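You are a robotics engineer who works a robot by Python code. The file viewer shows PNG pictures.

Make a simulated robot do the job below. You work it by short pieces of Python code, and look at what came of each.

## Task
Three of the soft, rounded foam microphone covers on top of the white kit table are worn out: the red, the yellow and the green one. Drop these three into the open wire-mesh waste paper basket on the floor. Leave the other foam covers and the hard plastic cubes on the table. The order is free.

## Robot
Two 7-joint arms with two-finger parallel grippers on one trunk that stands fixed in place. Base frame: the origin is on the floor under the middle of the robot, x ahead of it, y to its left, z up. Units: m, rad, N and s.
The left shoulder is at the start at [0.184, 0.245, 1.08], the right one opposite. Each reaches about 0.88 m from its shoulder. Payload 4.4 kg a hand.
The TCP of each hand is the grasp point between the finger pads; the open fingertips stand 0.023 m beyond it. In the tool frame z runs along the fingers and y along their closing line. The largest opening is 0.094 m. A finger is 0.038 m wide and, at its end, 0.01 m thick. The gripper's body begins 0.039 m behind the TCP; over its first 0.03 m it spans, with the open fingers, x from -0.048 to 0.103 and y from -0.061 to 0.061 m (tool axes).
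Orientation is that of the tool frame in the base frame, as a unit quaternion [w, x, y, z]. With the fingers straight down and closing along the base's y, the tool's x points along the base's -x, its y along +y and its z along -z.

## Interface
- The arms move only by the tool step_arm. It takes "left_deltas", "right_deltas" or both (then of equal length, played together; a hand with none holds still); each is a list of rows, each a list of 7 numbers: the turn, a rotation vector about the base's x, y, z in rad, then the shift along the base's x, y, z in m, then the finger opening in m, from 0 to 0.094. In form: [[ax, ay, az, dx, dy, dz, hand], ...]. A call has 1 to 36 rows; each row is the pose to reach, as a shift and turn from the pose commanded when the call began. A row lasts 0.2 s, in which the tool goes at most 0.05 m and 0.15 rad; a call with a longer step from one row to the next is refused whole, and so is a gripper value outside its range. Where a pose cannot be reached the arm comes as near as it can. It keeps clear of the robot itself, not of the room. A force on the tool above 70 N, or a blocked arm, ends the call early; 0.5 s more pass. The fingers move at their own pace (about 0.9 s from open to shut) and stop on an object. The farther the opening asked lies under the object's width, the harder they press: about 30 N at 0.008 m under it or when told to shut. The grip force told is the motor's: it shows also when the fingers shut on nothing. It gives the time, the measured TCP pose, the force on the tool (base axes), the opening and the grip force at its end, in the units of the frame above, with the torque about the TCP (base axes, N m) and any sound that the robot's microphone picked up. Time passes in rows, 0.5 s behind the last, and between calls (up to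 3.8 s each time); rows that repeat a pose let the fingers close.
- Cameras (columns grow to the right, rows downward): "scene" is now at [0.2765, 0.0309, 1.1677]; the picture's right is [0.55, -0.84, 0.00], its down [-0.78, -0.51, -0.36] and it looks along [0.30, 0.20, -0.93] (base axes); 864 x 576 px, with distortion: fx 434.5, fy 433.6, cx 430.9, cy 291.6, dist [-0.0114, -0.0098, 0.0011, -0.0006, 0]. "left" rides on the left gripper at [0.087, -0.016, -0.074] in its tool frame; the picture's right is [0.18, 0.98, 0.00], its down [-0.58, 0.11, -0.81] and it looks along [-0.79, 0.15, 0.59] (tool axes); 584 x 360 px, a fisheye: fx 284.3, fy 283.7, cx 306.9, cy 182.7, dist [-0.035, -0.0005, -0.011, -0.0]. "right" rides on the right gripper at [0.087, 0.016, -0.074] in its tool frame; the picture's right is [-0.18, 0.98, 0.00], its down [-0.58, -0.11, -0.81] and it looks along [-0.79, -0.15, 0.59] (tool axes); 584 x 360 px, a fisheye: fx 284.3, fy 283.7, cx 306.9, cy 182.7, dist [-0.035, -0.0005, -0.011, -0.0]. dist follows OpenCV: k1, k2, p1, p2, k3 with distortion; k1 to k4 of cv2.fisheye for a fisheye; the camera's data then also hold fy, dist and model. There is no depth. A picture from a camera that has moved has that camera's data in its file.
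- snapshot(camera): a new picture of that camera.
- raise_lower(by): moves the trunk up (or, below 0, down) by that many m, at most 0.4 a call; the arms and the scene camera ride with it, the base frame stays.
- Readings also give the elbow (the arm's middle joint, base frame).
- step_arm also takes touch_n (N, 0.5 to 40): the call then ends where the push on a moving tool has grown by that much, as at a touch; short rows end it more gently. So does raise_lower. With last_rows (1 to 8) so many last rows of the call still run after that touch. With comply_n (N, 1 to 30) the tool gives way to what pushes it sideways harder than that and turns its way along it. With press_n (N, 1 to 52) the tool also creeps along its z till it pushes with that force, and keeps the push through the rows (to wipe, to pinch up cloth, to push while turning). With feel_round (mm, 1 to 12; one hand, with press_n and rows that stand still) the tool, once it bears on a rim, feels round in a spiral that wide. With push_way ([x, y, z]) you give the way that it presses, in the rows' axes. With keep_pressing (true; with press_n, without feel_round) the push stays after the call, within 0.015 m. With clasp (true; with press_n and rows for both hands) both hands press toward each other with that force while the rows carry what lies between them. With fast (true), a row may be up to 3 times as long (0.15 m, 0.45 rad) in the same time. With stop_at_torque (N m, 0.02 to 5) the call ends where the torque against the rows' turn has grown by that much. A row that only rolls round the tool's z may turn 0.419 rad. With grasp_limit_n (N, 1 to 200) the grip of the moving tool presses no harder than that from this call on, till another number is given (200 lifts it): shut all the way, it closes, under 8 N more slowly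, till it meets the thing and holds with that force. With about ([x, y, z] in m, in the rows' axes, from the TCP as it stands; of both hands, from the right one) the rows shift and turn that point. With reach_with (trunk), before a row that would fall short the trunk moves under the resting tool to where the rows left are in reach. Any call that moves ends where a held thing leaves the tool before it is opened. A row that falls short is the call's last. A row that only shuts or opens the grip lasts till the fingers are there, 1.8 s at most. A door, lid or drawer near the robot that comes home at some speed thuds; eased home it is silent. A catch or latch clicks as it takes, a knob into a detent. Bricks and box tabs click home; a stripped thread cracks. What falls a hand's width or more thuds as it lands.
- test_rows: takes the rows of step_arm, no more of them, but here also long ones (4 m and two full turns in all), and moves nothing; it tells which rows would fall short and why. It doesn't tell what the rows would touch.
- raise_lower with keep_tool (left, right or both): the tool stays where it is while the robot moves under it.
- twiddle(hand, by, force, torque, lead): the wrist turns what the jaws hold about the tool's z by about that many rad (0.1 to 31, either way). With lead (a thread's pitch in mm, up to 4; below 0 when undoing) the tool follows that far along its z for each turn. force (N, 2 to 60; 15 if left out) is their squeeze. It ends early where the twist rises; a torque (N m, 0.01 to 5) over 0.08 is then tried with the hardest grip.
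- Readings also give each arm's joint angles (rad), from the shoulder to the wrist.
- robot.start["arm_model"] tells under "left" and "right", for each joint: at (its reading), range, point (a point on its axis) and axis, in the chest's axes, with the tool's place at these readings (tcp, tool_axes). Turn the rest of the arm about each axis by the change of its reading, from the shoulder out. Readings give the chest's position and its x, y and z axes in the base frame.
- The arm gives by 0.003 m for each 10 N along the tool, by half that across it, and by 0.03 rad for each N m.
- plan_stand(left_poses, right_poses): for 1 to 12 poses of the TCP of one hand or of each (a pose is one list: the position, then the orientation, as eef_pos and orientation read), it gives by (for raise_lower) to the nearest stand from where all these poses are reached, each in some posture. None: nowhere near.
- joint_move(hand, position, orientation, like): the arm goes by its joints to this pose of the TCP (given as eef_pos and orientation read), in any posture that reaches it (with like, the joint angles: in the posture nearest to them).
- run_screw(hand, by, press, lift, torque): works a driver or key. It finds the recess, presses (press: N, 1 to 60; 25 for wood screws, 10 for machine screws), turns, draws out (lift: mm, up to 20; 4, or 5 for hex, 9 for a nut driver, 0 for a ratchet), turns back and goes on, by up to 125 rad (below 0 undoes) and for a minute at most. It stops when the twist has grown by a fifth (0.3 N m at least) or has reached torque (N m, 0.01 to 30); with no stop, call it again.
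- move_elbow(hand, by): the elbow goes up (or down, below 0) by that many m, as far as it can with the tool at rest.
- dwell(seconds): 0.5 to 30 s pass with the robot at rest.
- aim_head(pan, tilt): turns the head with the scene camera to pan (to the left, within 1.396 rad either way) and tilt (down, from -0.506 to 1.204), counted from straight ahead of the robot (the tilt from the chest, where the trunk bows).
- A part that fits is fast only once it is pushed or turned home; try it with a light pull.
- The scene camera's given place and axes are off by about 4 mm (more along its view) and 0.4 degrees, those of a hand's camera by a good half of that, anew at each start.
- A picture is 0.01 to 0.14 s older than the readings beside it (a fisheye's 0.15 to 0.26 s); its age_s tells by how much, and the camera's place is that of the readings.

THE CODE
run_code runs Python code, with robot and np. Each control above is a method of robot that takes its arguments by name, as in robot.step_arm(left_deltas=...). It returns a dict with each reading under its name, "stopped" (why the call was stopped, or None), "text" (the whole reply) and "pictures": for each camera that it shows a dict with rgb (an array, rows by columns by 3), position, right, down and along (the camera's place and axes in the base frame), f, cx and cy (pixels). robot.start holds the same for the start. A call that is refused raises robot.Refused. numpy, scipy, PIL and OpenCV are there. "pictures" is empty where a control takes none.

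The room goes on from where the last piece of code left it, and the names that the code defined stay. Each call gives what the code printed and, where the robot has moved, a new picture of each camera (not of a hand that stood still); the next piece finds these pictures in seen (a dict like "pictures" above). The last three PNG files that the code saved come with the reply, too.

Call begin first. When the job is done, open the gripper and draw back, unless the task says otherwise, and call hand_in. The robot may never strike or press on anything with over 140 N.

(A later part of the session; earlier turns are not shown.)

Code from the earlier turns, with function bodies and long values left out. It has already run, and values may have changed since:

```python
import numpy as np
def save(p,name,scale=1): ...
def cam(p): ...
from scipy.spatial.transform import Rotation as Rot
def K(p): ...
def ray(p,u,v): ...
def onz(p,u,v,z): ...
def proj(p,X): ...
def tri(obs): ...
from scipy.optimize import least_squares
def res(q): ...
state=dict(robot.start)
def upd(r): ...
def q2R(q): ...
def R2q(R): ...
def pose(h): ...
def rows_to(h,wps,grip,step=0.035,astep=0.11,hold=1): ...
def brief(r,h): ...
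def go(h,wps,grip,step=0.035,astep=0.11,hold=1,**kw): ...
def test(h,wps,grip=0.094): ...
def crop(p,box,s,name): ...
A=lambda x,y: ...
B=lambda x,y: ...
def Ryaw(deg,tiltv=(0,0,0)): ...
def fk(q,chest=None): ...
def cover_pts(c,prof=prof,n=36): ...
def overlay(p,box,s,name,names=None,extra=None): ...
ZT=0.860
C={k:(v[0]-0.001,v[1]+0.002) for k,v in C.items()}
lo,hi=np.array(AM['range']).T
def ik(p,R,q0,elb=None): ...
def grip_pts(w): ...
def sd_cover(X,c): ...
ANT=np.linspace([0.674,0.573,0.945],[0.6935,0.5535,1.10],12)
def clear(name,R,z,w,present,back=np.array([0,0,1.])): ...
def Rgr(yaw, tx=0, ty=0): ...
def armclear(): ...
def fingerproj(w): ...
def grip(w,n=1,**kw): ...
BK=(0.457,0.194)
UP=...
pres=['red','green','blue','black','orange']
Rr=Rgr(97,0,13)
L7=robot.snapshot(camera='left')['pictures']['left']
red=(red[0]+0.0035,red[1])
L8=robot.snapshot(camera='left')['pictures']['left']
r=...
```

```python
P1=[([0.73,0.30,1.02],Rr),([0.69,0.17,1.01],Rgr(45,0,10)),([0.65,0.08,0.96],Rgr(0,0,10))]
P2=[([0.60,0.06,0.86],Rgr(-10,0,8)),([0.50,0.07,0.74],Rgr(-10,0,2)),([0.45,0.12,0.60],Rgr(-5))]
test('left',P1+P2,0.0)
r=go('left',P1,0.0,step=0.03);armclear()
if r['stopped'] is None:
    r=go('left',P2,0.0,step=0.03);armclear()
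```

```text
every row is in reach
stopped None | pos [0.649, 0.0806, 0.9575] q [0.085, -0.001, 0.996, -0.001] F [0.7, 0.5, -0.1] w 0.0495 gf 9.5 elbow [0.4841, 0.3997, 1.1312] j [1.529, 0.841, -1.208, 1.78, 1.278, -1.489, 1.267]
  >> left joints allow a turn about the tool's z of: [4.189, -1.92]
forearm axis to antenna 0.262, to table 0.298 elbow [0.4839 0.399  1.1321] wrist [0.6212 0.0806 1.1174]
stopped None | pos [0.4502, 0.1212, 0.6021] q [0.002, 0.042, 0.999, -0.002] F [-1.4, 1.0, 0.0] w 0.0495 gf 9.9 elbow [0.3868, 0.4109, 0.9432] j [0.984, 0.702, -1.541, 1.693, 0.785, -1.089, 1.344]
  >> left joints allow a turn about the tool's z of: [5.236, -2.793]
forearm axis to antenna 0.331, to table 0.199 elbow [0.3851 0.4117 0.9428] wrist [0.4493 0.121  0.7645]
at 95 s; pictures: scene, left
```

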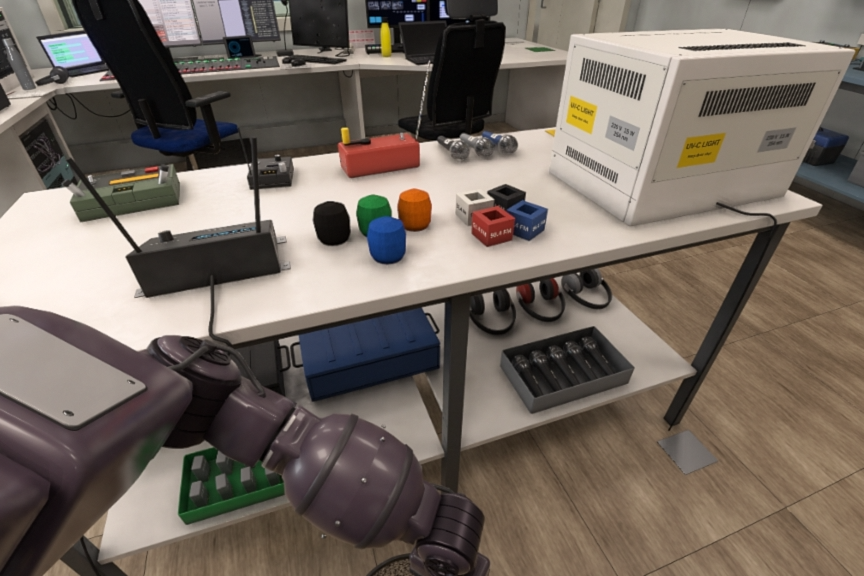

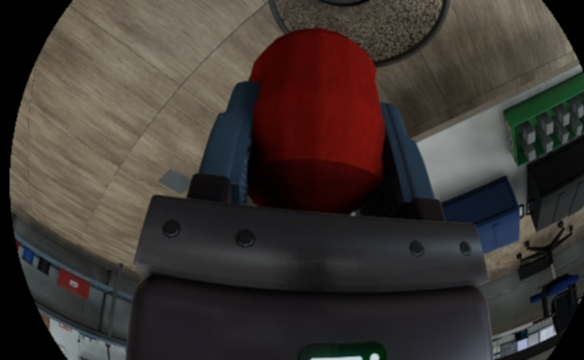

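```python
S5=seen['scene']
r=go('left',[([0.47,0.19,0.52],Rgr(0))],0.0,step=0.03);armclear()
r=upd(robot.raise_lower(by=-0.10));brief(r,'left');armclear();print(state['chest position'])
upd(robot.aim_head(pan=0.2,tilt=1.2))
D=[BK[0]+0.04,BK[1],0.29]
r=go('left',[([D[0],D[1],0.37],Rgr(0)),(D,Rgr(0))],0.0,step=0.02,hold=1)
if r['stopped'] is None and np.linalg.norm(pose('left')[0]-D)<0.02:
    r=upd(robot.step_arm(left_deltas=[[0,0,0,0,0,0,w] for w in(0.058,0.07,0.094,0.094)]));brief(r,'left')
    r=upd(robot.dwell(seconds=1.0));brief(r,'left')
    r=go('left',[([D[0],D[1],0.35],Rgr(0)),([0.44,0.19,0.42],Rgr(0,0,-15))],0.094,step=0.025,hold=3)
```

```text
stopped None | pos [0.4698, 0.1894, 0.5201] q [-0.003, -0.001, 1.0, 0.001] F [-0.1, -1.2, -0.3] w 0.0495 gf 9.9 elbow [0.3632, 0.4179, 0.9231] j [0.902, 0.689, -1.546, 1.396, 0.84, -0.874, 1.21]
  >> left joints allow a turn about the tool's z of: [5.061, -2.967]
forearm axis to antenna 0.351, to table 0.205 elbow [0.3615 0.415  0.9223] wrist [0.4713 0.1891 0.6828]
stopped None | pos [0.4696, 0.1888, 0.4202] q [-0.001, 0.0, 1.0, 0.001] F [-0.1, -0.6, -1.0] w 0.0495 gf 10.1 elbow [0.2832, 0.4341, 0.7419] j [0.691, 0.689, -0.878, 1.62, 0.466, -1.178, 0.967]
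forearm axis to antenna 0.461, to table 0.236 elbow [0.2839 0.4349 0.7411] wrist [0.4701 0.1888 0.5825]
[0.1806, 0.0003, 1.0719]
stopped None | pos [0.4969, 0.1943, 0.2897] q [-0.001, 0.0, 1.0, 0.001] F [0.3, 0.5, -0.1] w 0.0495 gf 10.2 elbow [0.3138, 0.3443, 0.7079] j [0.81, 0.443, -0.897, 0.958, 0.518, -0.824, 0.752]
  >> left joints allow a turn about the tool's z of: [4.887, -1.222]
stopped None | pos [0.4967, 0.1945, 0.2895] q [-0.001, 0.0, 1.0, 0.001] F [-0.1, 0.3, 0.1] w 0.0942 gf 0.0 elbow [0.3138, 0.3443, 0.7079] j [0.81, 0.443, -0.897, 0.958, 0.518, -0.824, 0.752]
  >> left joints allow a turn about the tool's z of: [4.887, -1.222]
stopped None | pos [0.4967, 0.1945, 0.2895] q [-0.001, 0.0, 1.0, 0.001] F [0.4, -0.9, -0.6] w 0.0942 gf 0.1 elbow [0.3138, 0.3443, 0.7079] j [0.81, 0.443, -0.897, 0.958, 0.518, -0.824, 0.752]
stopped None | pos [0.4386, 0.1889, 0.4213] q [-0.13, 0.0, 0.991, 0.001] F [0.8, 0.4, 0.3] w 0.0942 gf 0.1 elbow [0.2879, 0.4302, 0.7363] j [0.702, 0.674, -0.86, 1.588, 0.686, -1.335, 0.874]
  >> left joints allow a turn about the tool's z of: [4.887, -1.396]
at 106 s; pictures: scene, right, left
```

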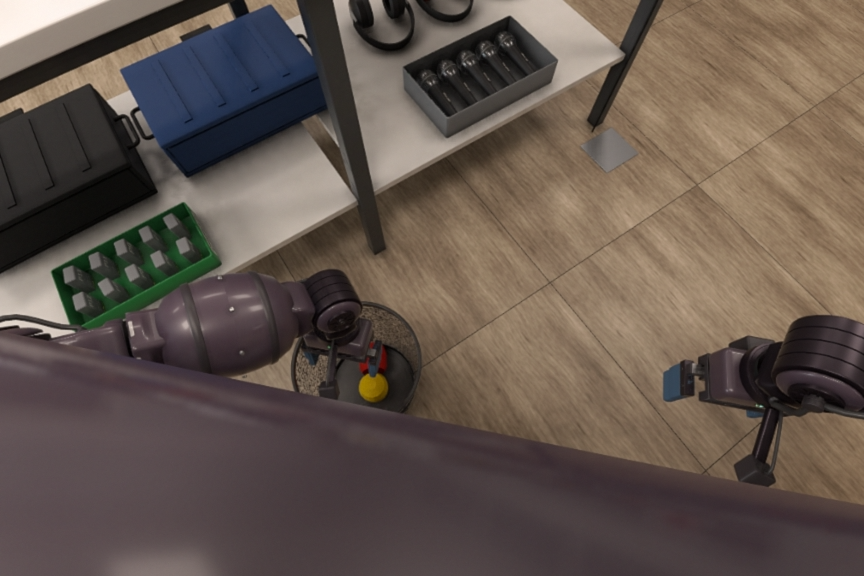

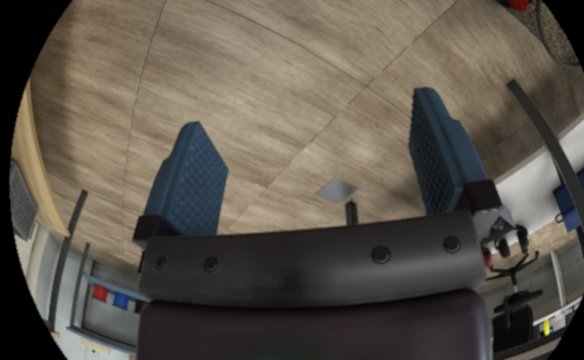

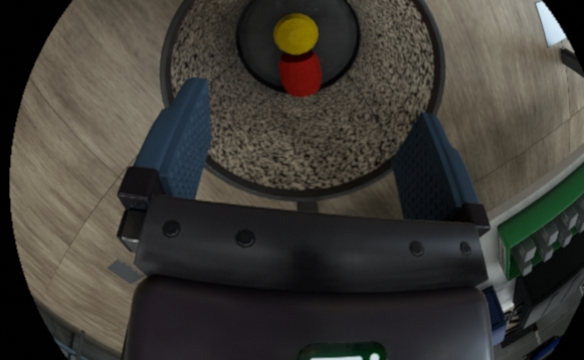

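```python
for j4 in(0.035,0.2,0.35,0.5,0.7,0.9,1.1):
    q=np.array(state['left_joint angles']);q[3]=j4;P=fk(q)[2];print(j4,round(np.linalg.norm(P[5]-P[1]),3),end='; ')
print()
C['black']=(C['black'][0]+0.004,C['black'][1]-0.001);C['green']=(C['green'][0]+0.002,C['green'][1]-0.001);C['blue']=(C['blue'][0]+0.002,C['blue'][1]-0.001);C['orange']=(C['orange'][0]+0.001,C['orange'][1])
pres=['green','blue','black','orange'];g0=C['green']
def ik_e(p,R,q0,ez):
    def f(q):
        P,M,pts=fk(q)
        return np.concatenate([(P-p)*10,Rot.from_matrix(M@R.as_matrix().T).as_rotvec(),[0.3*(pts[3][2]-ez)],0.001*(q-q0)])
    s=least_squares(f,np.clip(q0,lo+1e-3,hi-1e-3),bounds=(lo,hi));return s.x,np.linalg.norm(s.fun[:3])/10
def arm_spheres(q):
    P,M,pts=fk(q);el,wr=pts[3],pts[5];u=(el-wr);Lf=np.linalg.norm(u);u/=Lf
    return [(wr+u*d,r) for d,r in[(0,0.062),(0.05,0.045),(0.10,0.06),(0.135,0.072),(0.17,0.062),(0.22,0.045),(0.28,0.05),(Lf,0.07)]]
def arm_cl(q):
    S=arm_spheres(q)
    a=min(np.linalg.norm(ANT-c,axis=1).min()-r for c,r in S)
    t=min(np.hypot(max(0,0.745-c[:2]@[0.7036,0.7107]),max(0,c[2]-ZT))-r for c,r in S)
    v=min(sd_cover(c[None],C[o])[0]-r for c,r in S for o in pres)
    return round(a,3),round(t,3),round(v,3)
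cands=[]
for yaw in list(range(-50,11,10))+list(range(80,141,10)):
  for tx in(-10,-5,0,5,10):
    for ty in(-15,-10,-5,0,5,10,15):
        R=Rgr(yaw,tx,ty);zd=R.apply([0,0,1])
        if zd[0]<0.05 or zd[1]<-0.05: continue
        F,Bd=grip_pts(0.086);p=np.array([*g0,0.914])-zd*0.0
        XF=np.concatenate([R.apply(F)+p-zd*s for s in(0,0.025,0.05)]);XB=R.apply(Bd)+p
        cl=min(min(sd_cover(XF,C[o]).min() for o in pres),min(sd_cover(XB,C[o]).min() for o in pres))
        wr=p-0.162*zd;sh=np.array([0.2207,0.2408,1.0596])
        cands.append((round(cl,4),yaw,tx,ty,round(np.linalg.norm(wr-sh),3),np.round(wr,3)))
cands=[c for c in cands if c[4]<0.69];cands.sort(key=lambda c:-c[0])
for c in cands[:20]:print(c)
```

```text
0.035 0.721; 0.2 0.723; 0.35 0.72; 0.5 0.713; 0.7 0.698; 0.9 0.676; 1.1 0.647; 
(np.float64(0.008), -10, 0, 10, np.float64(0.683), array([0.857, 0.488, 1.074]))
(np.float64(0.008), -10, 0, 15, np.float64(0.671), array([0.843, 0.49 , 1.07 ]))
(np.float64(0.0071), -50, -5, 5, np.float64(0.689), array([0.865, 0.485, 1.075]))
(np.float64(0.0071), -40, -5, 5, np.float64(0.688), array([0.865, 0.481, 1.075]))
(np.float64(0.0071), -40, -5, 10, np.float64(0.681), array([0.854, 0.49 , 1.073]))
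(np.float64(0.0071), -20, -5, 5, np.float64(0.687), array([0.867, 0.475, 1.075]))
(np.float64(0.0071), -20, -5, 10, np.float64(0.676), array([0.854, 0.479, 1.073]))
(np.float64(0.0071), -10, -5, 5, np.float64(0.688), array([0.868, 0.472, 1.075]))
(np.float64(0.0071), -10, -5, 10, np.float64(0.676), array([0.855, 0.474, 1.073]))
(np.float64(0.0071), -10, -5, 15, np.float64(0.664), array([0.841, 0.476, 1.07 ]))
(np.float64(0.0071), 100, 5, 10, np.float64(0.689), array([0.876, 0.453, 1.073]))
(np.float64(0.0071), 130, 5, -5, np.float64(0.689), array([0.865, 0.485, 1.075]))
(np.float64(0.0071), 140, 5, -10, np.float64(0.681), array([0.854, 0.49 , 1.073]))
(np.float64(0.0071), 140, 5, -5, np.float64(0.688), array([0.865, 0.481, 1.075]))
(np.float64(0.0069), -20, -5, 15, np.float64(0.666), array([0.841, 0.484, 1.07 ]))
(np.float64(0.0066), -30, -5, 5, np.float64(0.687), array([0.865, 0.478, 1.075]))
(np.float64(0.0066), -30, -5, 10, np.float64(0.678), array([0.853, 0.485, 1.073]))
(np.float64(0.0059), 0, -5, 5, np.float64(0.689), array([0.871, 0.469, 1.075]))
(np.float64(0.0049), -50, -10, -5, np.float64(0.686), array([0.872, 0.454, 1.073]))
(np.float64(0.0049), -50, -10, 5, np.float64(0.676), array([0.854, 0.476, 1.073]))
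at 106 s; pictures: none, as the robot has not moved
```

```python
qy=np.array([1.731,1.049,-0.73,1.072,1.285,-1.728,-0.426])
for yaw,tx,ty in[(-12,-5,10),(-12,-7,8),(100,5,10),(100,7,12)]:
    R=Rgr(yaw,tx,ty);zd=R.apply([0,0,1]);q0=qy.copy();q0[6]+=np.radians(yaw+44)
    for back in(0,0.09):
      for ez in(0.93,0.97,1.02,1.1,1.16):
        q,e=ik_e(np.array([*g0,0.914])-zd*back,R,q0,ez+back*0.5)
        print(yaw,tx,ty,back,'err %.4f'%e,np.round(q,2),np.round(fk(q)[2][3],3),[float(x) for x in arm_cl(q)])
```

```text
-12 -5 10 0 err 0.0000 [ 1.6   0.69  0.41  0.95  0.1  -1.88 -0.52] [0.554 0.372 0.933] [0.066, 0.046, 0.031]
-12 -5 10 0 err 0.0000 [ 1.57  0.98 -0.19  0.95  0.78 -1.74 -0.22] [0.524 0.45  0.97 ] [0.032, 0.054, 0.056]
-12 -5 10 0 err 0.0000 [ 1.67  1.16 -0.66  0.96  1.18 -1.57 -0.1 ] [0.511 0.481 1.02 ] [0.016, 0.096, 0.074]
-12 -5 10 0 err 0.0000 [ 2.01  1.29 -1.44  0.97  1.67 -1.3  -0.06] [0.509 0.487 1.1  ] [0.008, 0.151, 0.074]
-12 -5 10 0 err 0.0000 [ 2.34  1.24 -2.13  0.96  2.09 -1.08 -0.14] [0.519 0.462 1.16 ] [0.017, 0.151, 0.074]
-12 -5 10 0.09 err 0.0000 [ 1.65  0.89  0.11  1.03  0.48 -2.01 -0.33] [0.545 0.422 0.98 ] [0.035, 0.065, 0.104]
-12 -5 10 0.09 err 0.0000 [ 1.67  1.08 -0.26  1.03  0.9  -1.87 -0.16] [0.523 0.466 1.015] [0.015, 0.092, 0.123]
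-12 -5 10 0.09 err 0.0000 [ 1.79  1.25 -0.71  1.03  1.26 -1.7  -0.06] [0.505 0.493 1.065] [0.007, 0.139, 0.145]
-12 -5 10 0.09 err 0.0000 [ 2.18  1.37 -1.5   1.05  1.7  -1.42 -0.03] [0.492 0.496 1.145] [0.02, 0.219, 0.164]
-12 -5 10 0.09 err 0.0000 [ 2.53  1.31 -2.16  1.04  2.06 -1.21 -0.1 ] [0.493 0.472 1.205] [0.042, 0.239, 0.164]
-12 -7 8 0 err 0.0000 [ 1.62  0.67  0.43  0.94  0.02 -1.89 -0.54] [0.558 0.365 0.935] [0.074, 0.05, 0.029]
-12 -7 8 0 err 0.0000 [ 1.58  0.97 -0.18  0.94  0.72 -1.77 -0.23] [0.528 0.444 0.97 ] [0.039, 0.054, 0.052]
-12 -7 8 0 err 0.0000 [ 1.68  1.14 -0.66  0.94  1.13 -1.6  -0.1 ] [0.516 0.476 1.02 ] [0.023, 0.096, 0.074]
-12 -7 8 0 err 0.0000 [ 2.02  1.27 -1.45  0.95  1.63 -1.33 -0.05] [0.513 0.483 1.1  ] [0.015, 0.151, 0.074]
-12 -7 8 0 err 0.0000 [ 2.34  1.23 -2.14  0.95  2.06 -1.11 -0.12] [0.523 0.457 1.16 ] [0.024, 0.151, 0.074]
-12 -7 8 0.09 err 0.0000 [ 1.67  0.9   0.04  1.01  0.49 -2.01 -0.31] [0.547 0.422 0.987] [0.042, 0.07, 0.104]
-12 -7 8 0.09 err 0.0000 [ 1.69  1.05 -0.26  1.01  0.83 -1.91 -0.17] [0.53  0.457 1.015] [0.027, 0.092, 0.119]
-12 -7 8 0.09 err 0.0000 [ 1.81  1.22 -0.72  1.02  1.21 -1.73 -0.06] [0.512 0.485 1.065] [0.018, 0.139, 0.141]
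-12 -7 8 0.09 err 0.0000 [ 2.19  1.34 -1.5   1.03  1.66 -1.46 -0.02] [0.499 0.489 1.145] [0.028, 0.219, 0.164]
-12 -7 8 0.09 err 0.0000 [ 2.52  1.28 -2.16  1.02  2.03 -1.25 -0.08] [0.5   0.464 1.205] [0.05, 0.24, 0.164]
100 5 10 0 err 0.0000 [ 1.67  0.65  0.43  0.86 -0.16 -1.91  1.35] [0.568 0.351 0.949] [0.092, 0.06, 0.027]
100 5 10 0 err 0.0000 [ 1.63  0.88 -0.1   0.85  0.47 -1.87  1.62] [0.546 0.415 0.97 ] [0.065, 0.058, 0.04]
100 5 10 0 err 0.0000 [ 1.73  1.08 -0.66  0.86  1.   -1.72  1.8 ] [0.533 0.454 1.02 ] [0.046, 0.097, 0.063]
100 5 10 0 err 0.0000 [ 2.05  1.21 -1.5   0.87  1.58 -1.44  1.88] [0.53  0.462 1.1  ] [0.036, 0.151, 0.074]
100 5 10 0 err 0.0000 [ 2.35  1.14 -2.23  0.86  2.07 -1.21  1.81] [0.54  0.432 1.16 ] [0.049, 0.151, 0.074]
100 5 10 0.09 err 0.0000 [ 1.76  0.93 -0.17  0.89  0.53 -2.01  1.65] [0.556 0.416 1.016] [0.064, 0.096, 0.104]
100 5 10 0.09 err 0.0000 [ 1.76  0.93 -0.18  0.89  0.53 -2.01  1.65] [0.556 0.417 1.016] [0.064, 0.096, 0.104]
100 5 10 0.09 err 0.0000 [ 1.87  1.12 -0.71  0.9   1.04 -1.85  1.82] [0.538 0.453 1.065] [0.049, 0.14, 0.126]
100 5 10 0.09 err 0.0000 [ 2.22  1.23 -1.55  0.91  1.6  -1.57  1.89] [0.525 0.459 1.145] [0.057, 0.219, 0.157]
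100 5 10 0.09 err 0.0000 [ 2.52  1.16 -2.25  0.9   2.06 -1.34  1.83] [0.526 0.429 1.205] [0.078, 0.239, 0.164]
100 7 12 0 err 0.0000 [ 1.65  0.64  0.43  0.91 -0.17 -1.9   1.35] [0.565 0.35  0.939] [0.095, 0.057, 0.024]
100 7 12 0 err 0.0000 [ 1.61  0.92 -0.18  0.9   0.53 -1.84  1.66] [0.54  0.426 0.97 ] [0.062, 0.057, 0.042]
100 7 12 0 err 0.0000 [ 1.72  1.1  -0.68  0.91  0.99 -1.69  1.82] [0.528 0.461 1.02 ] [0.045, 0.097, 0.063]
100 7 12 0 err 0.0000 [ 2.04  1.22 -1.48  0.92  1.52 -1.42  1.91] [0.526 0.467 1.1  ] [0.036, 0.149, 0.074]
100 7 12 0 err 0.0000 [ 2.35  1.17 -2.17  0.91  1.97 -1.19  1.87] [0.536 0.439 1.16 ] [0.048, 0.149, 0.074]
100 7 12 0.09 err 0.0000 [ 1.73  0.93 -0.17  0.96  0.51 -2.01  1.66] [0.552 0.42  1.005] [0.066, 0.086, 0.101]
100 7 12 0.09 err 0.0000 [ 1.74  0.98 -0.27  0.96  0.62 -1.98  1.71] [0.548 0.431 1.015] [0.062, 0.094, 0.105]
100 7 12 0.09 err 0.0000 [ 1.86  1.15 -0.75  0.97  1.06 -1.82  1.86] [0.531 0.462 1.065] [0.049, 0.139, 0.127]
100 7 12 0.09 err 0.0000 [ 2.21  1.26 -1.53  0.98  1.55 -1.55  1.94] [0.519 0.466 1.145] [0.057, 0.219, 0.157]
100 7 12 0.09 err 0.0000 [ 2.52  1.2  -2.19  0.97  1.95 -1.33  1.9 ] [0.52  0.439 1.205] [0.077, 0.237, 0.162]
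at 106 s; pictures: none, as the robot has not moved
```

```python
upd(robot.aim_head(pan=0.45,tilt=0.65))
r=go('left',UP[:3],0.094,step=0.03);armclear();print(arm_cl(state['left_joint angles']))
r=go('left',UP[3:],0.094,step=0.03);armclear();print(arm_cl(state['left_joint angles']))
```

```text
stopped None | pos [0.5813, 0.0608, 0.7894] q [0.04, 0.13, 0.991, -0.006] F [0.6, -0.8, 0.0] w 0.0942 gf 0.0 elbow [0.5188, 0.4048, 0.8876] j [1.461, 0.824, -0.963, 2.149, 1.068, -1.761, 1.23]
  >> left joints allow a turn about the tool's z of: [4.363, -1.92]
forearm axis to antenna 0.238, to table 0.099 elbow [0.5187 0.4014 0.8896] wrist [0.5689 0.0636 0.9513]
(np.float64(0.168), np.float64(0.029), np.float64(0.191))
stopped None | pos [0.6687, 0.0802, 0.969] q [0.088, 0.002, 0.996, 0.0] F [-0.6, -0.2, 0.6] w 0.0942 gf 0.0 elbow [0.5647, 0.4105, 1.0538] j [1.929, 0.997, -0.988, 2.005, 1.428, -1.763, 1.398]
  >> left joints allow a turn about the tool's z of: [4.363, -1.571]
forearm axis to antenna 0.194, to table 0.203 elbow [0.5647 0.4093 1.0546] wrist [0.6406 0.0792 1.1302]
(np.float64(0.124), np.float64(0.133), np.float64(0.184))
at 113 s; pictures: scene, left
```

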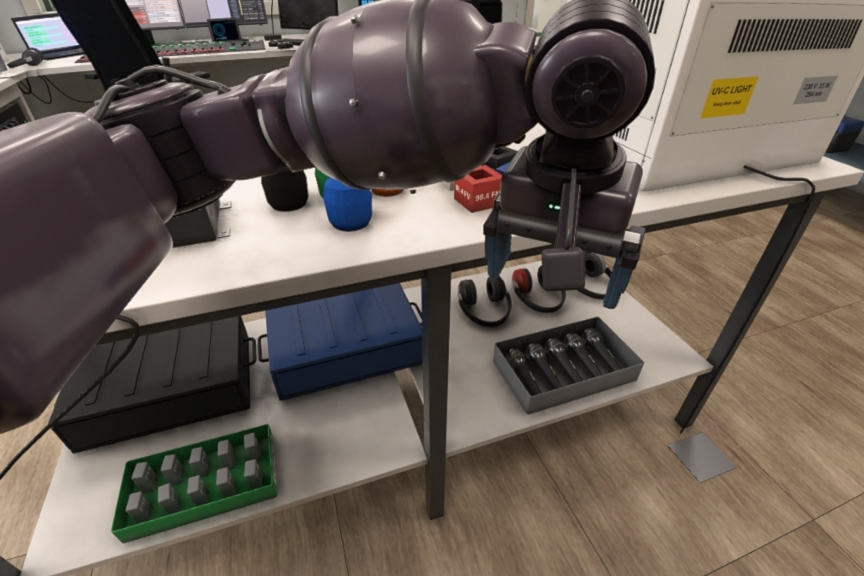

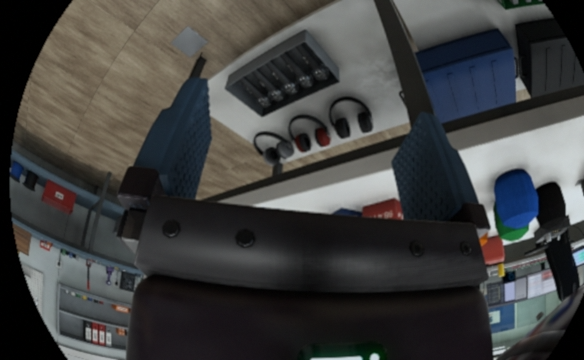

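```python
Rg=Rgr(100,5,11);gr=(g0[0],g0[1])
PG=[([0.78,0.22,1.0],Rgr(40,3,11)),([0.88,0.36,1.0],Rg)]
test('left',PG+[([*gr,0.99],Rg),([*gr,0.914],Rg)])
r=go('left',PG,0.094,step=0.025);armclear();print(arm_cl(state['left_joint angles']))
```

```text
every row is in reach
stopped None | pos [0.8793, 0.3596, 1.0028] q [-0.097, 0.76, -0.641, -0.047] F [-0.3, 0.4, 0.3] w 0.0942 gf 0.0 elbow [0.5499, 0.4327, 1.084] j [1.974, 1.082, -0.962, 1.061, 1.222, -1.838, 2.1]
  >> left joints allow a turn about the tool's z of: [5.061, -0.873]
forearm axis to antenna 0.159, to table 0.228 elbow [0.5496 0.4335 1.0826] wrist [0.8706 0.3268 1.1603]
(np.float64(0.113), np.float64(0.158), np.float64(0.133))
at 118 s; pictures: scene, left
```

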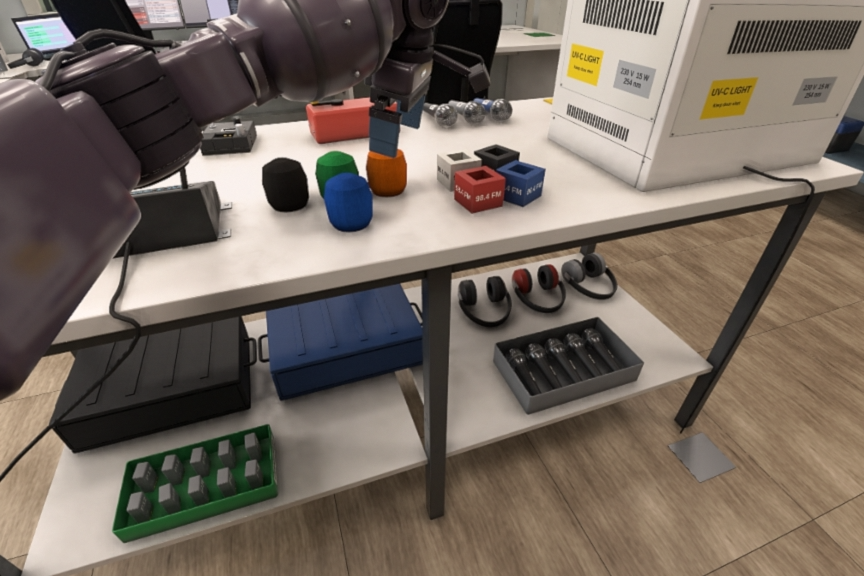

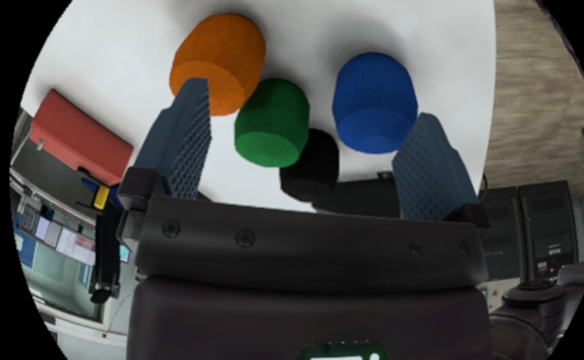

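```python
L10=seen['left']
r=upd(robot.move_elbow(hand='left',by=-0.045));brief(r,'left');print(arm_cl(state['left_joint angles']))
r=go('left',[([gr[0],0.43,0.998],Rg)],0.086,step=0.015);print(arm_cl(state['left_joint angles']))
r=go('left',[([*gr,0.992],Rg)],0.086,step=0.012,hold=3);armclear();print(arm_cl(state['left_joint angles']))
L11=robot.snapshot(camera='left')['pictures']['left']
overlay(L11,(60,0,520,260),3,'a.png',names=pres,extra=fingerproj(state['left_gripper_width']))
overlay(L10,(120,0,480,220),3.5,'b.png',names=pres)
```

```text
stopped None | pos [0.8792, 0.3595, 1.0032] q [-0.098, 0.76, -0.641, -0.047] F [0.1, 0.4, -0.3] w 0.0942 gf 0.1 elbow [0.5579, 0.4199, 1.04] j [1.854, 0.988, -0.634, 1.059, 0.962, -1.97, 2.026]
(np.float64(0.122), np.float64(0.121), np.float64(0.12))
stopped None | pos [0.886, 0.4299, 0.9969] q [-0.091, 0.758, -0.645, -0.044] F [0.2, 0.5, 0.2] w 0.0861 gf 0.0 elbow [0.5483, 0.4386, 1.0527] j [1.862, 1.056, -0.667, 0.923, 0.986, -1.883, 1.871]
  >> left joints allow a turn about the tool's z of: [4.887, -1.222]
(np.float64(0.077), np.float64(0.131), np.float64(0.114))
stopped None | pos [0.8846, 0.4844, 0.9918] q [-0.097, 0.762, -0.639, -0.046] F [-0.7, -0.8, 0.5] w 0.0861 gf 0.1 elbow [0.542, 0.4508, 1.0605] j [1.861, 1.093, -0.663, 0.829, 0.96, -1.829, 1.763]
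  >> left joints allow a turn about the tool's z of: [4.712, -1.222]
forearm axis to antenna 0.106, to table 0.205 elbow [0.5416 0.4468 1.0599] wrist [0.8762 0.4494 1.1519]
(np.float64(0.045), np.float64(0.135), np.float64(0.118))
at 122 s; pictures: scene, left, a.png, b.png
```

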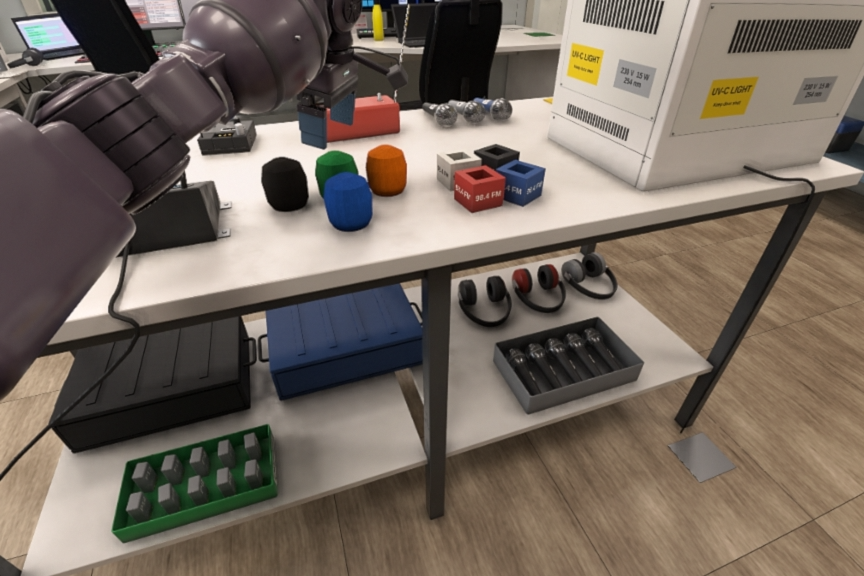

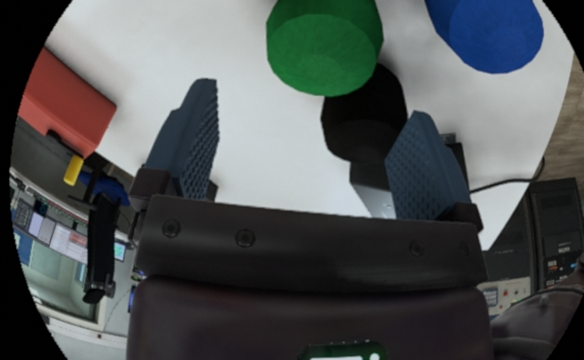

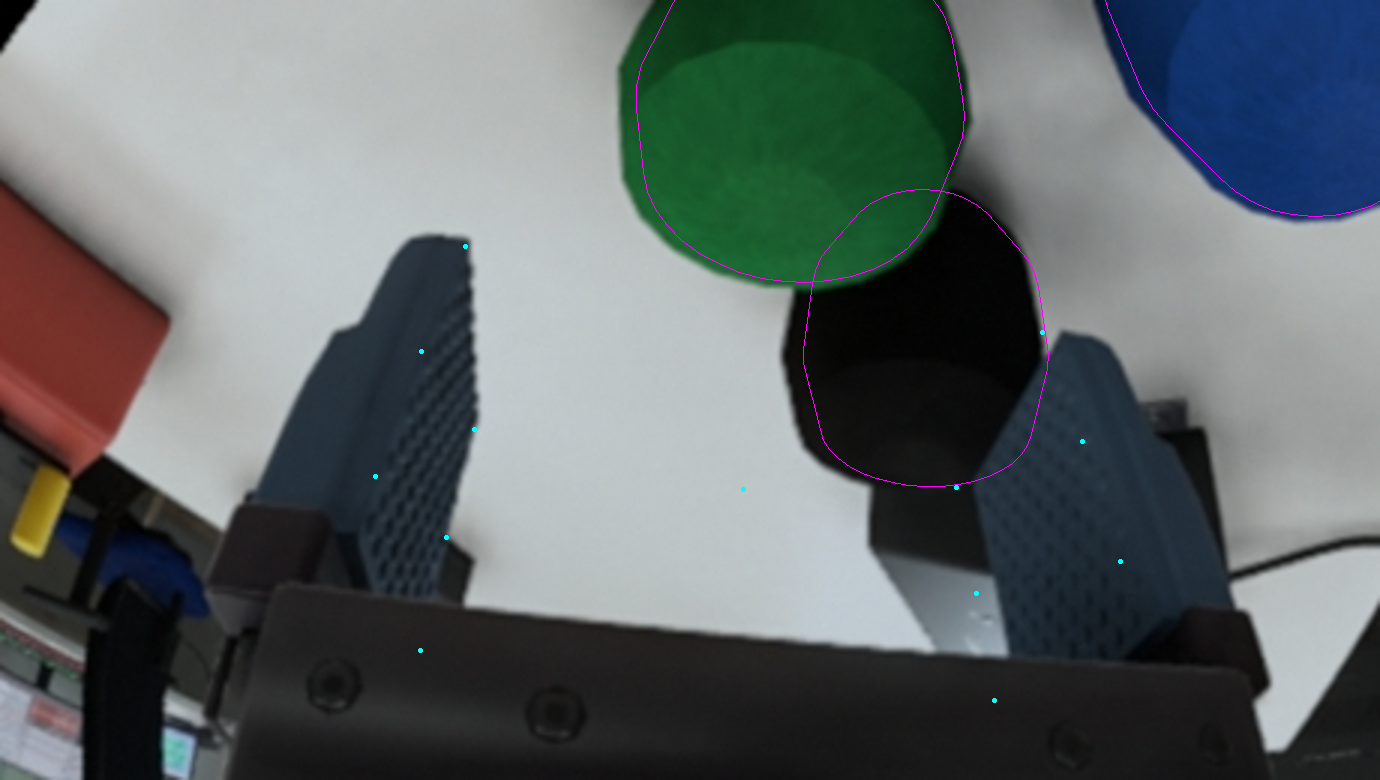

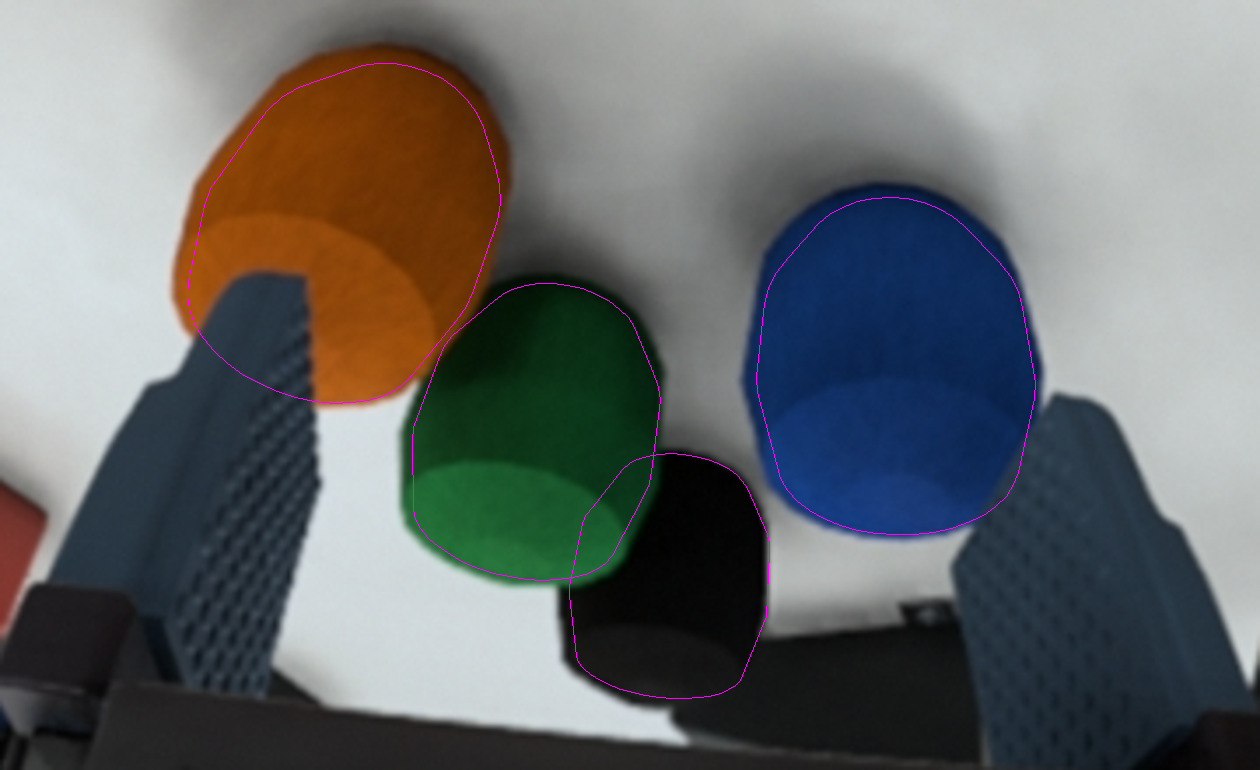

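```python
gr=(g0[0]+0.002,g0[1]-0.001)
r=go('left',[([gr[0]-0.001,gr[1]-0.002,0.975],Rg),([gr[0]-0.001,gr[1]-0.002,0.945],Rg)],0.086,step=0.008,hold=2,touch_n=4);armclear();print(arm_cl(state['left_joint angles']))
L12=robot.snapshot(camera='left')['pictures']['left']
overlay(L12,(60,0,520,260),3,'a.png',names=pres,extra=fingerproj(state['left_gripper_width']))
crop(robot.snapshot(camera='scene')['pictures']['scene'],(200,40,460,250),5,'b.png')
```

```text
stopped None | pos [0.8867, 0.4795, 0.9449] q [-0.095, 0.758, -0.643, -0.046] F [1.0, -0.8, -0.1] w 0.0861 gf 0.1 elbow [0.5374, 0.4519, 1.0371] j [1.784, 1.082, -0.684, 0.853, 0.993, -1.758, 1.794]
  >> left joints allow a turn about the tool's z of: [4.712, -1.222]
forearm axis to antenna 0.108, to table 0.183 elbow [0.536  0.4511 1.0371] wrist [0.8768 0.4462 1.1028]
(np.float64(0.047), np.float64(0.113), np.float64(0.083))
at 124 s; pictures: scene, left, a.png, b.png
```

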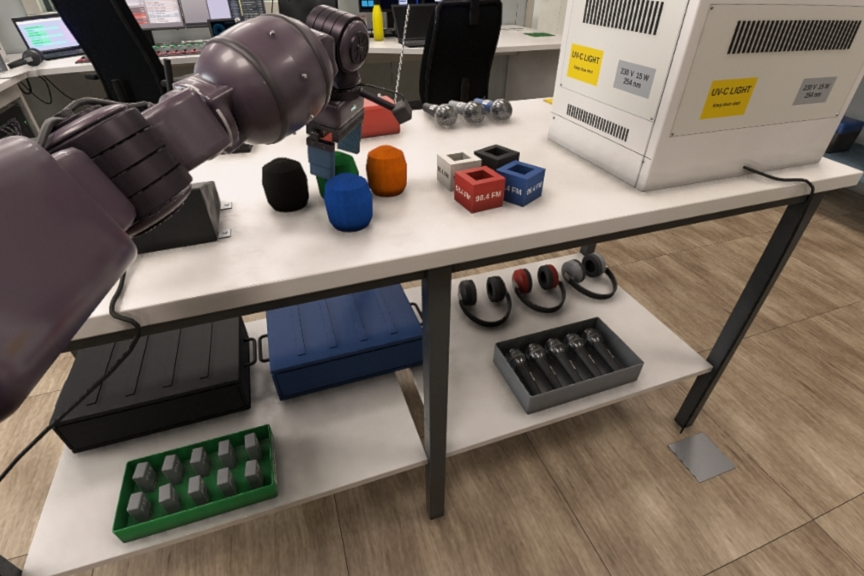

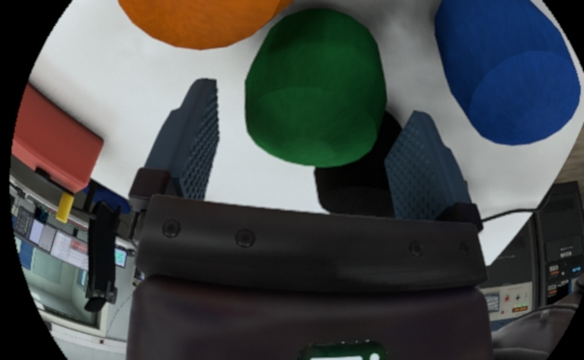

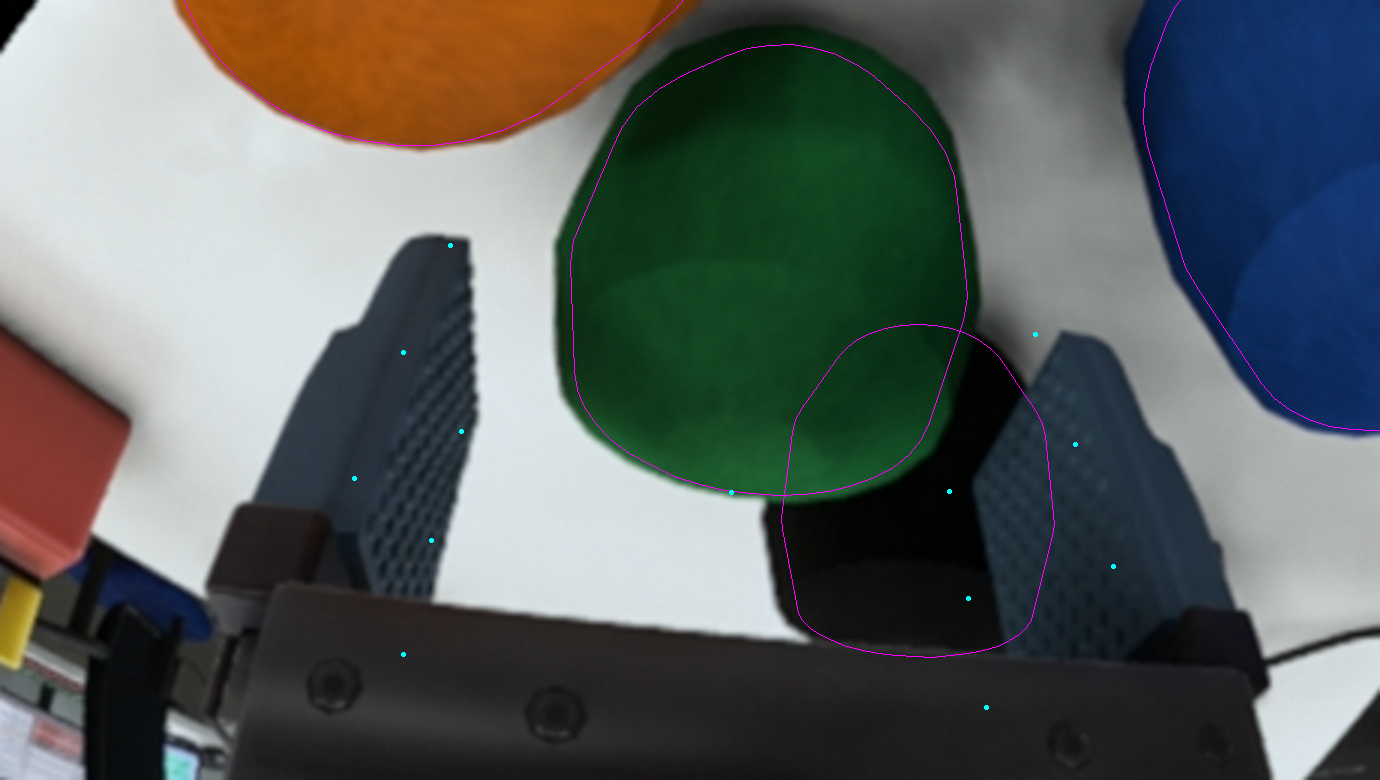

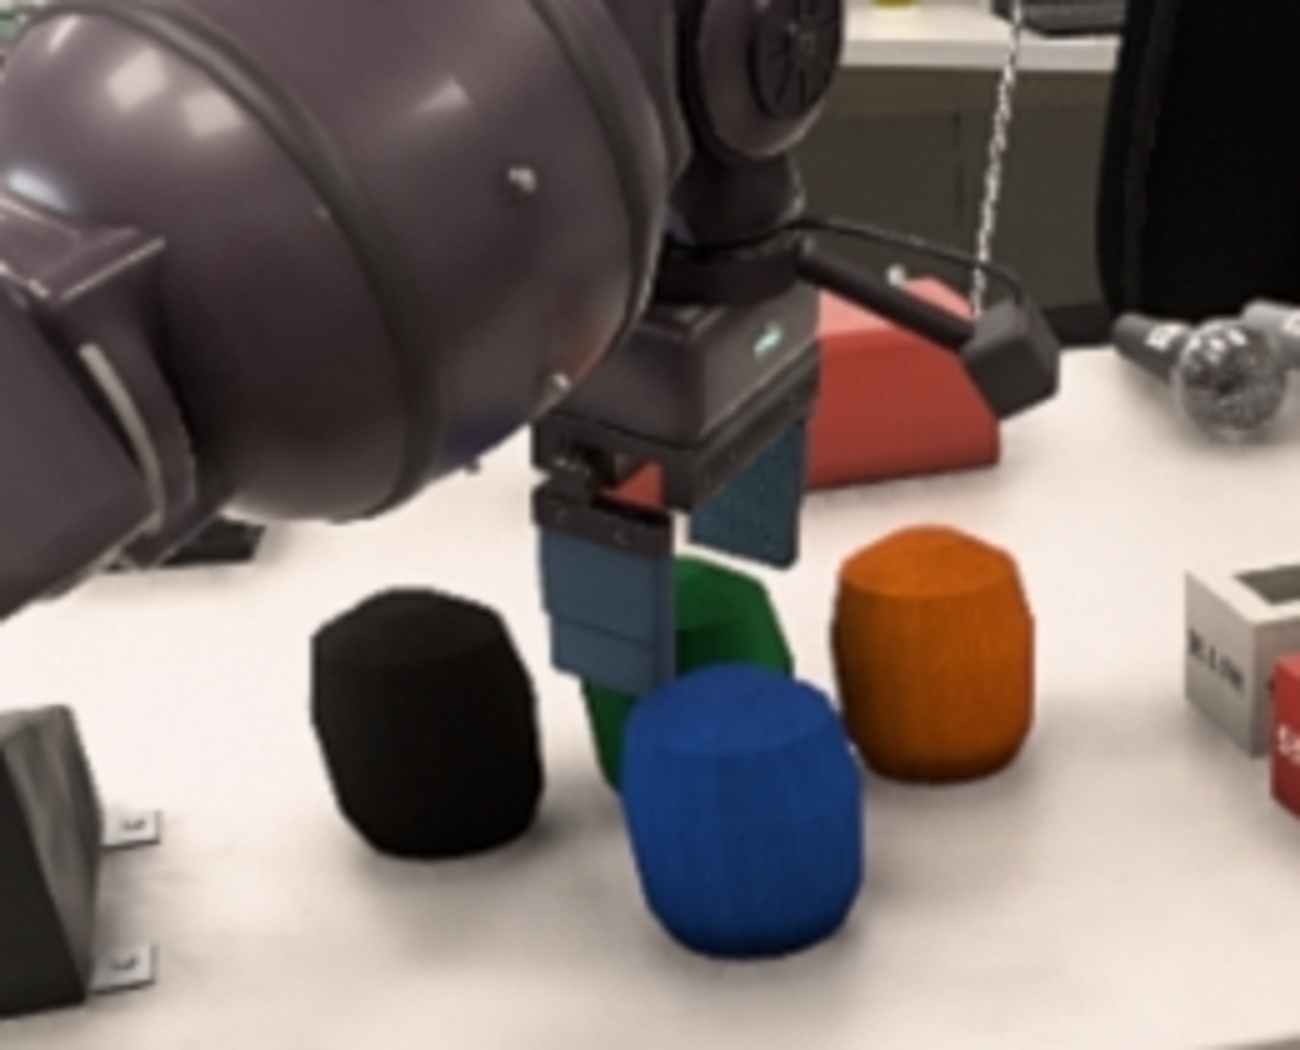

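```python
G=[0.8872,0.4805]
r=go('left',[([*G,0.915],Rg)],0.086,step=0.006,hold=2,touch_n=4);print(arm_cl(state['left_joint angles']))
if r['stopped'] is None:
    r=grip(0.0,n=3,grasp_limit_n=12)
    crop(robot.snapshot(camera='left')['pictures']['left'],(60,0,520,260),2,'a.png')
    r=go('left',[([*G,0.97],Rg),([G[0]-0.004,G[1]-0.003,1.015],Rg)],0.0,step=0.014,hold=2);armclear();print(arm_cl(state['left_joint angles']))
```

```text
stopped None | pos [0.8866, 0.4816, 0.9147] q [-0.095, 0.758, -0.643, -0.045] F [0.2, 0.6, 0.2] w 0.0861 gf 0.1 elbow [0.5345, 0.4543, 1.0206] j [1.738, 1.068, -0.677, 0.852, 0.986, -1.714, 1.799]
  >> left joints allow a turn about the tool's z of: [4.887, -1.222]
(np.float64(0.05), np.float64(0.099), np.float64(0.062))
stopped None | pos [0.8863, 0.4816, 0.9148] q [-0.095, 0.758, -0.643, -0.046] F [0.6, -0.1, 0.1] w 0.0542 gf 8.2 elbow [0.5349, 0.4503, 1.0218] j [1.737, 1.07, -0.677, 0.853, 0.986, -1.714, 1.799]
  >> left joints allow a turn about the tool's z of: [4.887, -1.222]
stopped None | pos [0.8837, 0.4757, 1.0151] q [-0.095, 0.758, -0.643, -0.044] F [0.4, 0.6, 0.1] w 0.0489 gf 9.5 elbow [0.5433, 0.4439, 1.0688] j [1.892, 1.089, -0.658, 0.834, 0.958, -1.866, 1.759]
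  >> left joints allow a turn about the tool's z of: [4.712, -1.222]
forearm axis to antenna 0.111, to table 0.214 elbow [0.5428 0.4444 1.0687] wrist [0.8739 0.4428 1.1727]
(np.float64(0.052), np.float64(0.144), np.float64(0.133))
at 131 s; pictures: scene, left, a.png
```

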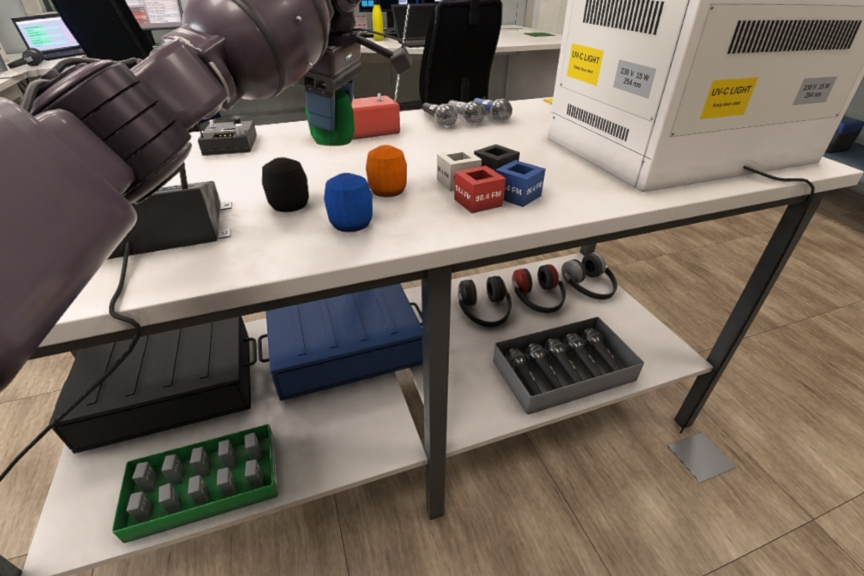

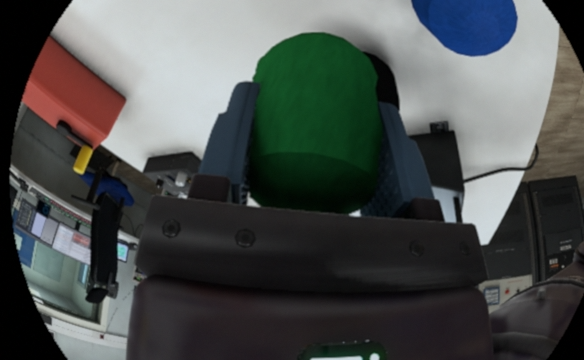

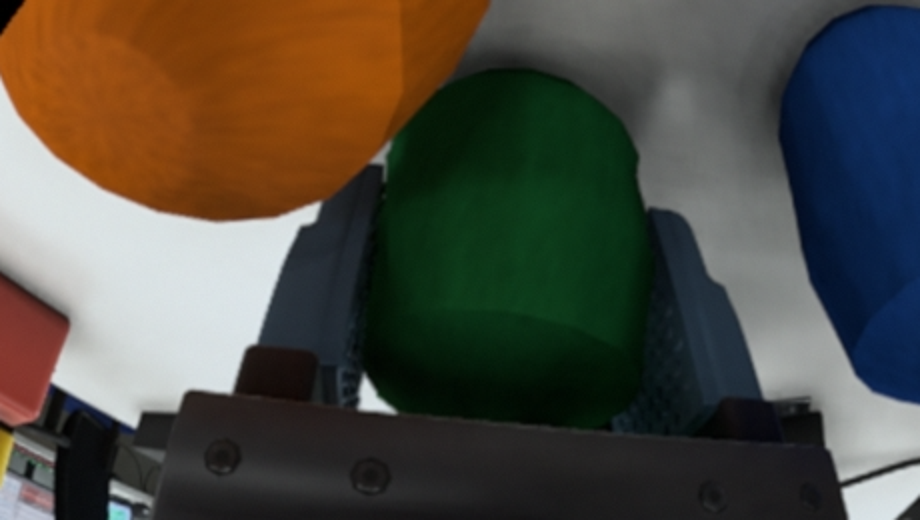

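```python
P1=[([0.88,0.36,1.015],Rg),([0.78,0.21,1.01],Rgr(40,3,11)),([0.67,0.08,0.96],Rgr(0,0,10))]
test('left',P1+P2,0.0)
r=go('left',P1,0.0,step=0.025);armclear();print(arm_cl(state['left_joint angles']))
```

```text
every row is in reach
stopped None | pos [0.6679, 0.0796, 0.9579] q [0.087, 0.0, 0.996, 0.0] F [0.6, -0.3, 0.3] w 0.0484 gf 10.6 elbow [0.5617, 0.4094, 1.0401] j [1.888, 0.984, -0.97, 2.009, 1.398, -1.77, 1.396]
  >> left joints allow a turn about the tool's z of: [4.363, -1.571]
forearm axis to antenna 0.194, to table 0.189 elbow [0.5627 0.4106 1.0401] wrist [0.6395 0.081  1.117 ]
(np.float64(0.124), np.float64(0.119), np.float64(0.179))
at 136 s; pictures: scene, left
```

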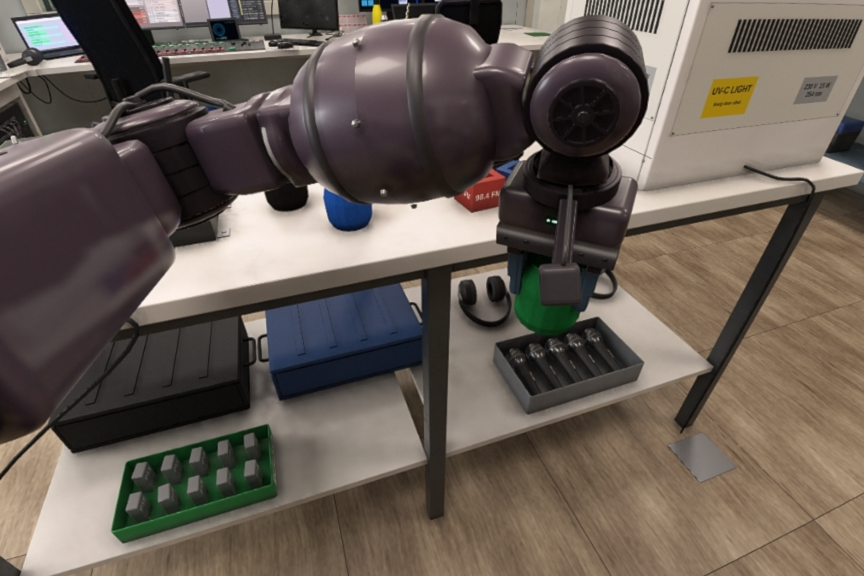

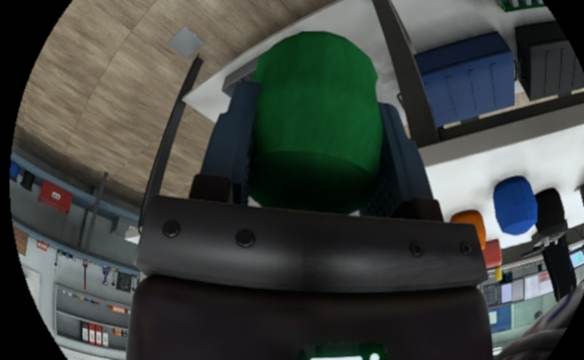

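```python
r=go('left',[([0.62,0.05,0.87],Rgr(-10,0,8)),([0.57,0.04,0.78],Rgr(-15,0,5)),([0.50,0.05,0.72],Rgr(-15,0,2)),([0.45,0.10,0.60],Rgr(-10))],0.0,step=0.025);armclear()
S6=robot.snapshot(camera='scene')['pictures']['scene']
upd(robot.aim_head(pan=0.2,tilt=1.2))
D=[BK[0]-0.005,BK[1]-0.025,0.29]
if r['stopped'] is None:
  r=go('left',[([D[0],D[1],0.45],Rgr(0)),(D,Rgr(0))],0.0,step=0.02,hold=1)
  if r['stopped'] is None and np.linalg.norm(pose('left')[0]-D)<0.02:
    r=upd(robot.step_arm(left_deltas=[[0,0,0,0,0,0,w] for w in(0.058,0.07,0.094,0.094)]));brief(r,'left')
    r=upd(robot.dwell(seconds=1.0));brief(r,'left')
    r=go('left',[([D[0],D[1],0.35],Rgr(0)),([0.44,0.19,0.42],Rgr(0,0,-15))],0.094,step=0.025,hold=3)
crop(robot.snapshot(camera='left')['pictures']['left'],(150,0,450,210),3,'a.png')
```

```text
stopped None | pos [0.4514, 0.1011, 0.6003] q [0.0, 0.087, 0.996, -0.001] F [0.6, 1.0, -0.4] w 0.0484 gf 9.7 elbow [0.463, 0.4354, 0.8479] j [1.29, 0.878, -1.45, 2.15, 0.726, -1.395, 1.497]
  >> left joints allow a turn about the tool's z of: [5.411, -2.793]
forearm axis to antenna 0.269, to table 0.108 elbow [0.4637 0.4372 0.8469] wrist [0.4512 0.1008 0.7627]
stopped None | pos [0.4542, 0.17, 0.2911] q [-0.002, 0.0, 1.0, 0.001] F [-0.4, 0.1, -0.6] w 0.0484 gf 9.9 elbow [0.3766, 0.3563, 0.7368] j [1.016, 0.545, -1.513, 1.077, 0.632, -0.696, 1.276]
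  >> left joints allow a turn about the tool's z of: [5.236, -2.094]
stopped None | pos [0.4541, 0.1698, 0.291] q [-0.002, 0.0, 1.0, 0.001] F [0.0, -0.5, -0.2] w 0.0941 gf 0.2 elbow [0.3766, 0.3563, 0.7368] j [1.016, 0.545, -1.513, 1.077, 0.632, -0.696, 1.276]
  >> left joints allow a turn about the tool's z of: [5.236, -2.094]
stopped None | pos [0.4541, 0.1699, 0.291] q [-0.002, 0.0, 1.0, 0.001] F [-0.4, -0.8, 0.9] w 0.0941 gf 0.1 elbow [0.3766, 0.3563, 0.7368] j [1.016, 0.545, -1.513, 1.077, 0.632, -0.696, 1.276]
stopped None | pos [0.4375, 0.1897, 0.4222] q [-0.129, 0.001, 0.992, 0.001] F [0.1, 0.2, 0.7] w 0.0941 gf 0.0 elbow [0.4173, 0.4418, 0.8074] j [1.127, 0.84, -1.524, 1.6, 0.96, -0.984, 1.223]
  >> left joints allow a turn about the tool's z of: [4.887, -2.269]
at 151 s; pictures: scene, left, a.png
```

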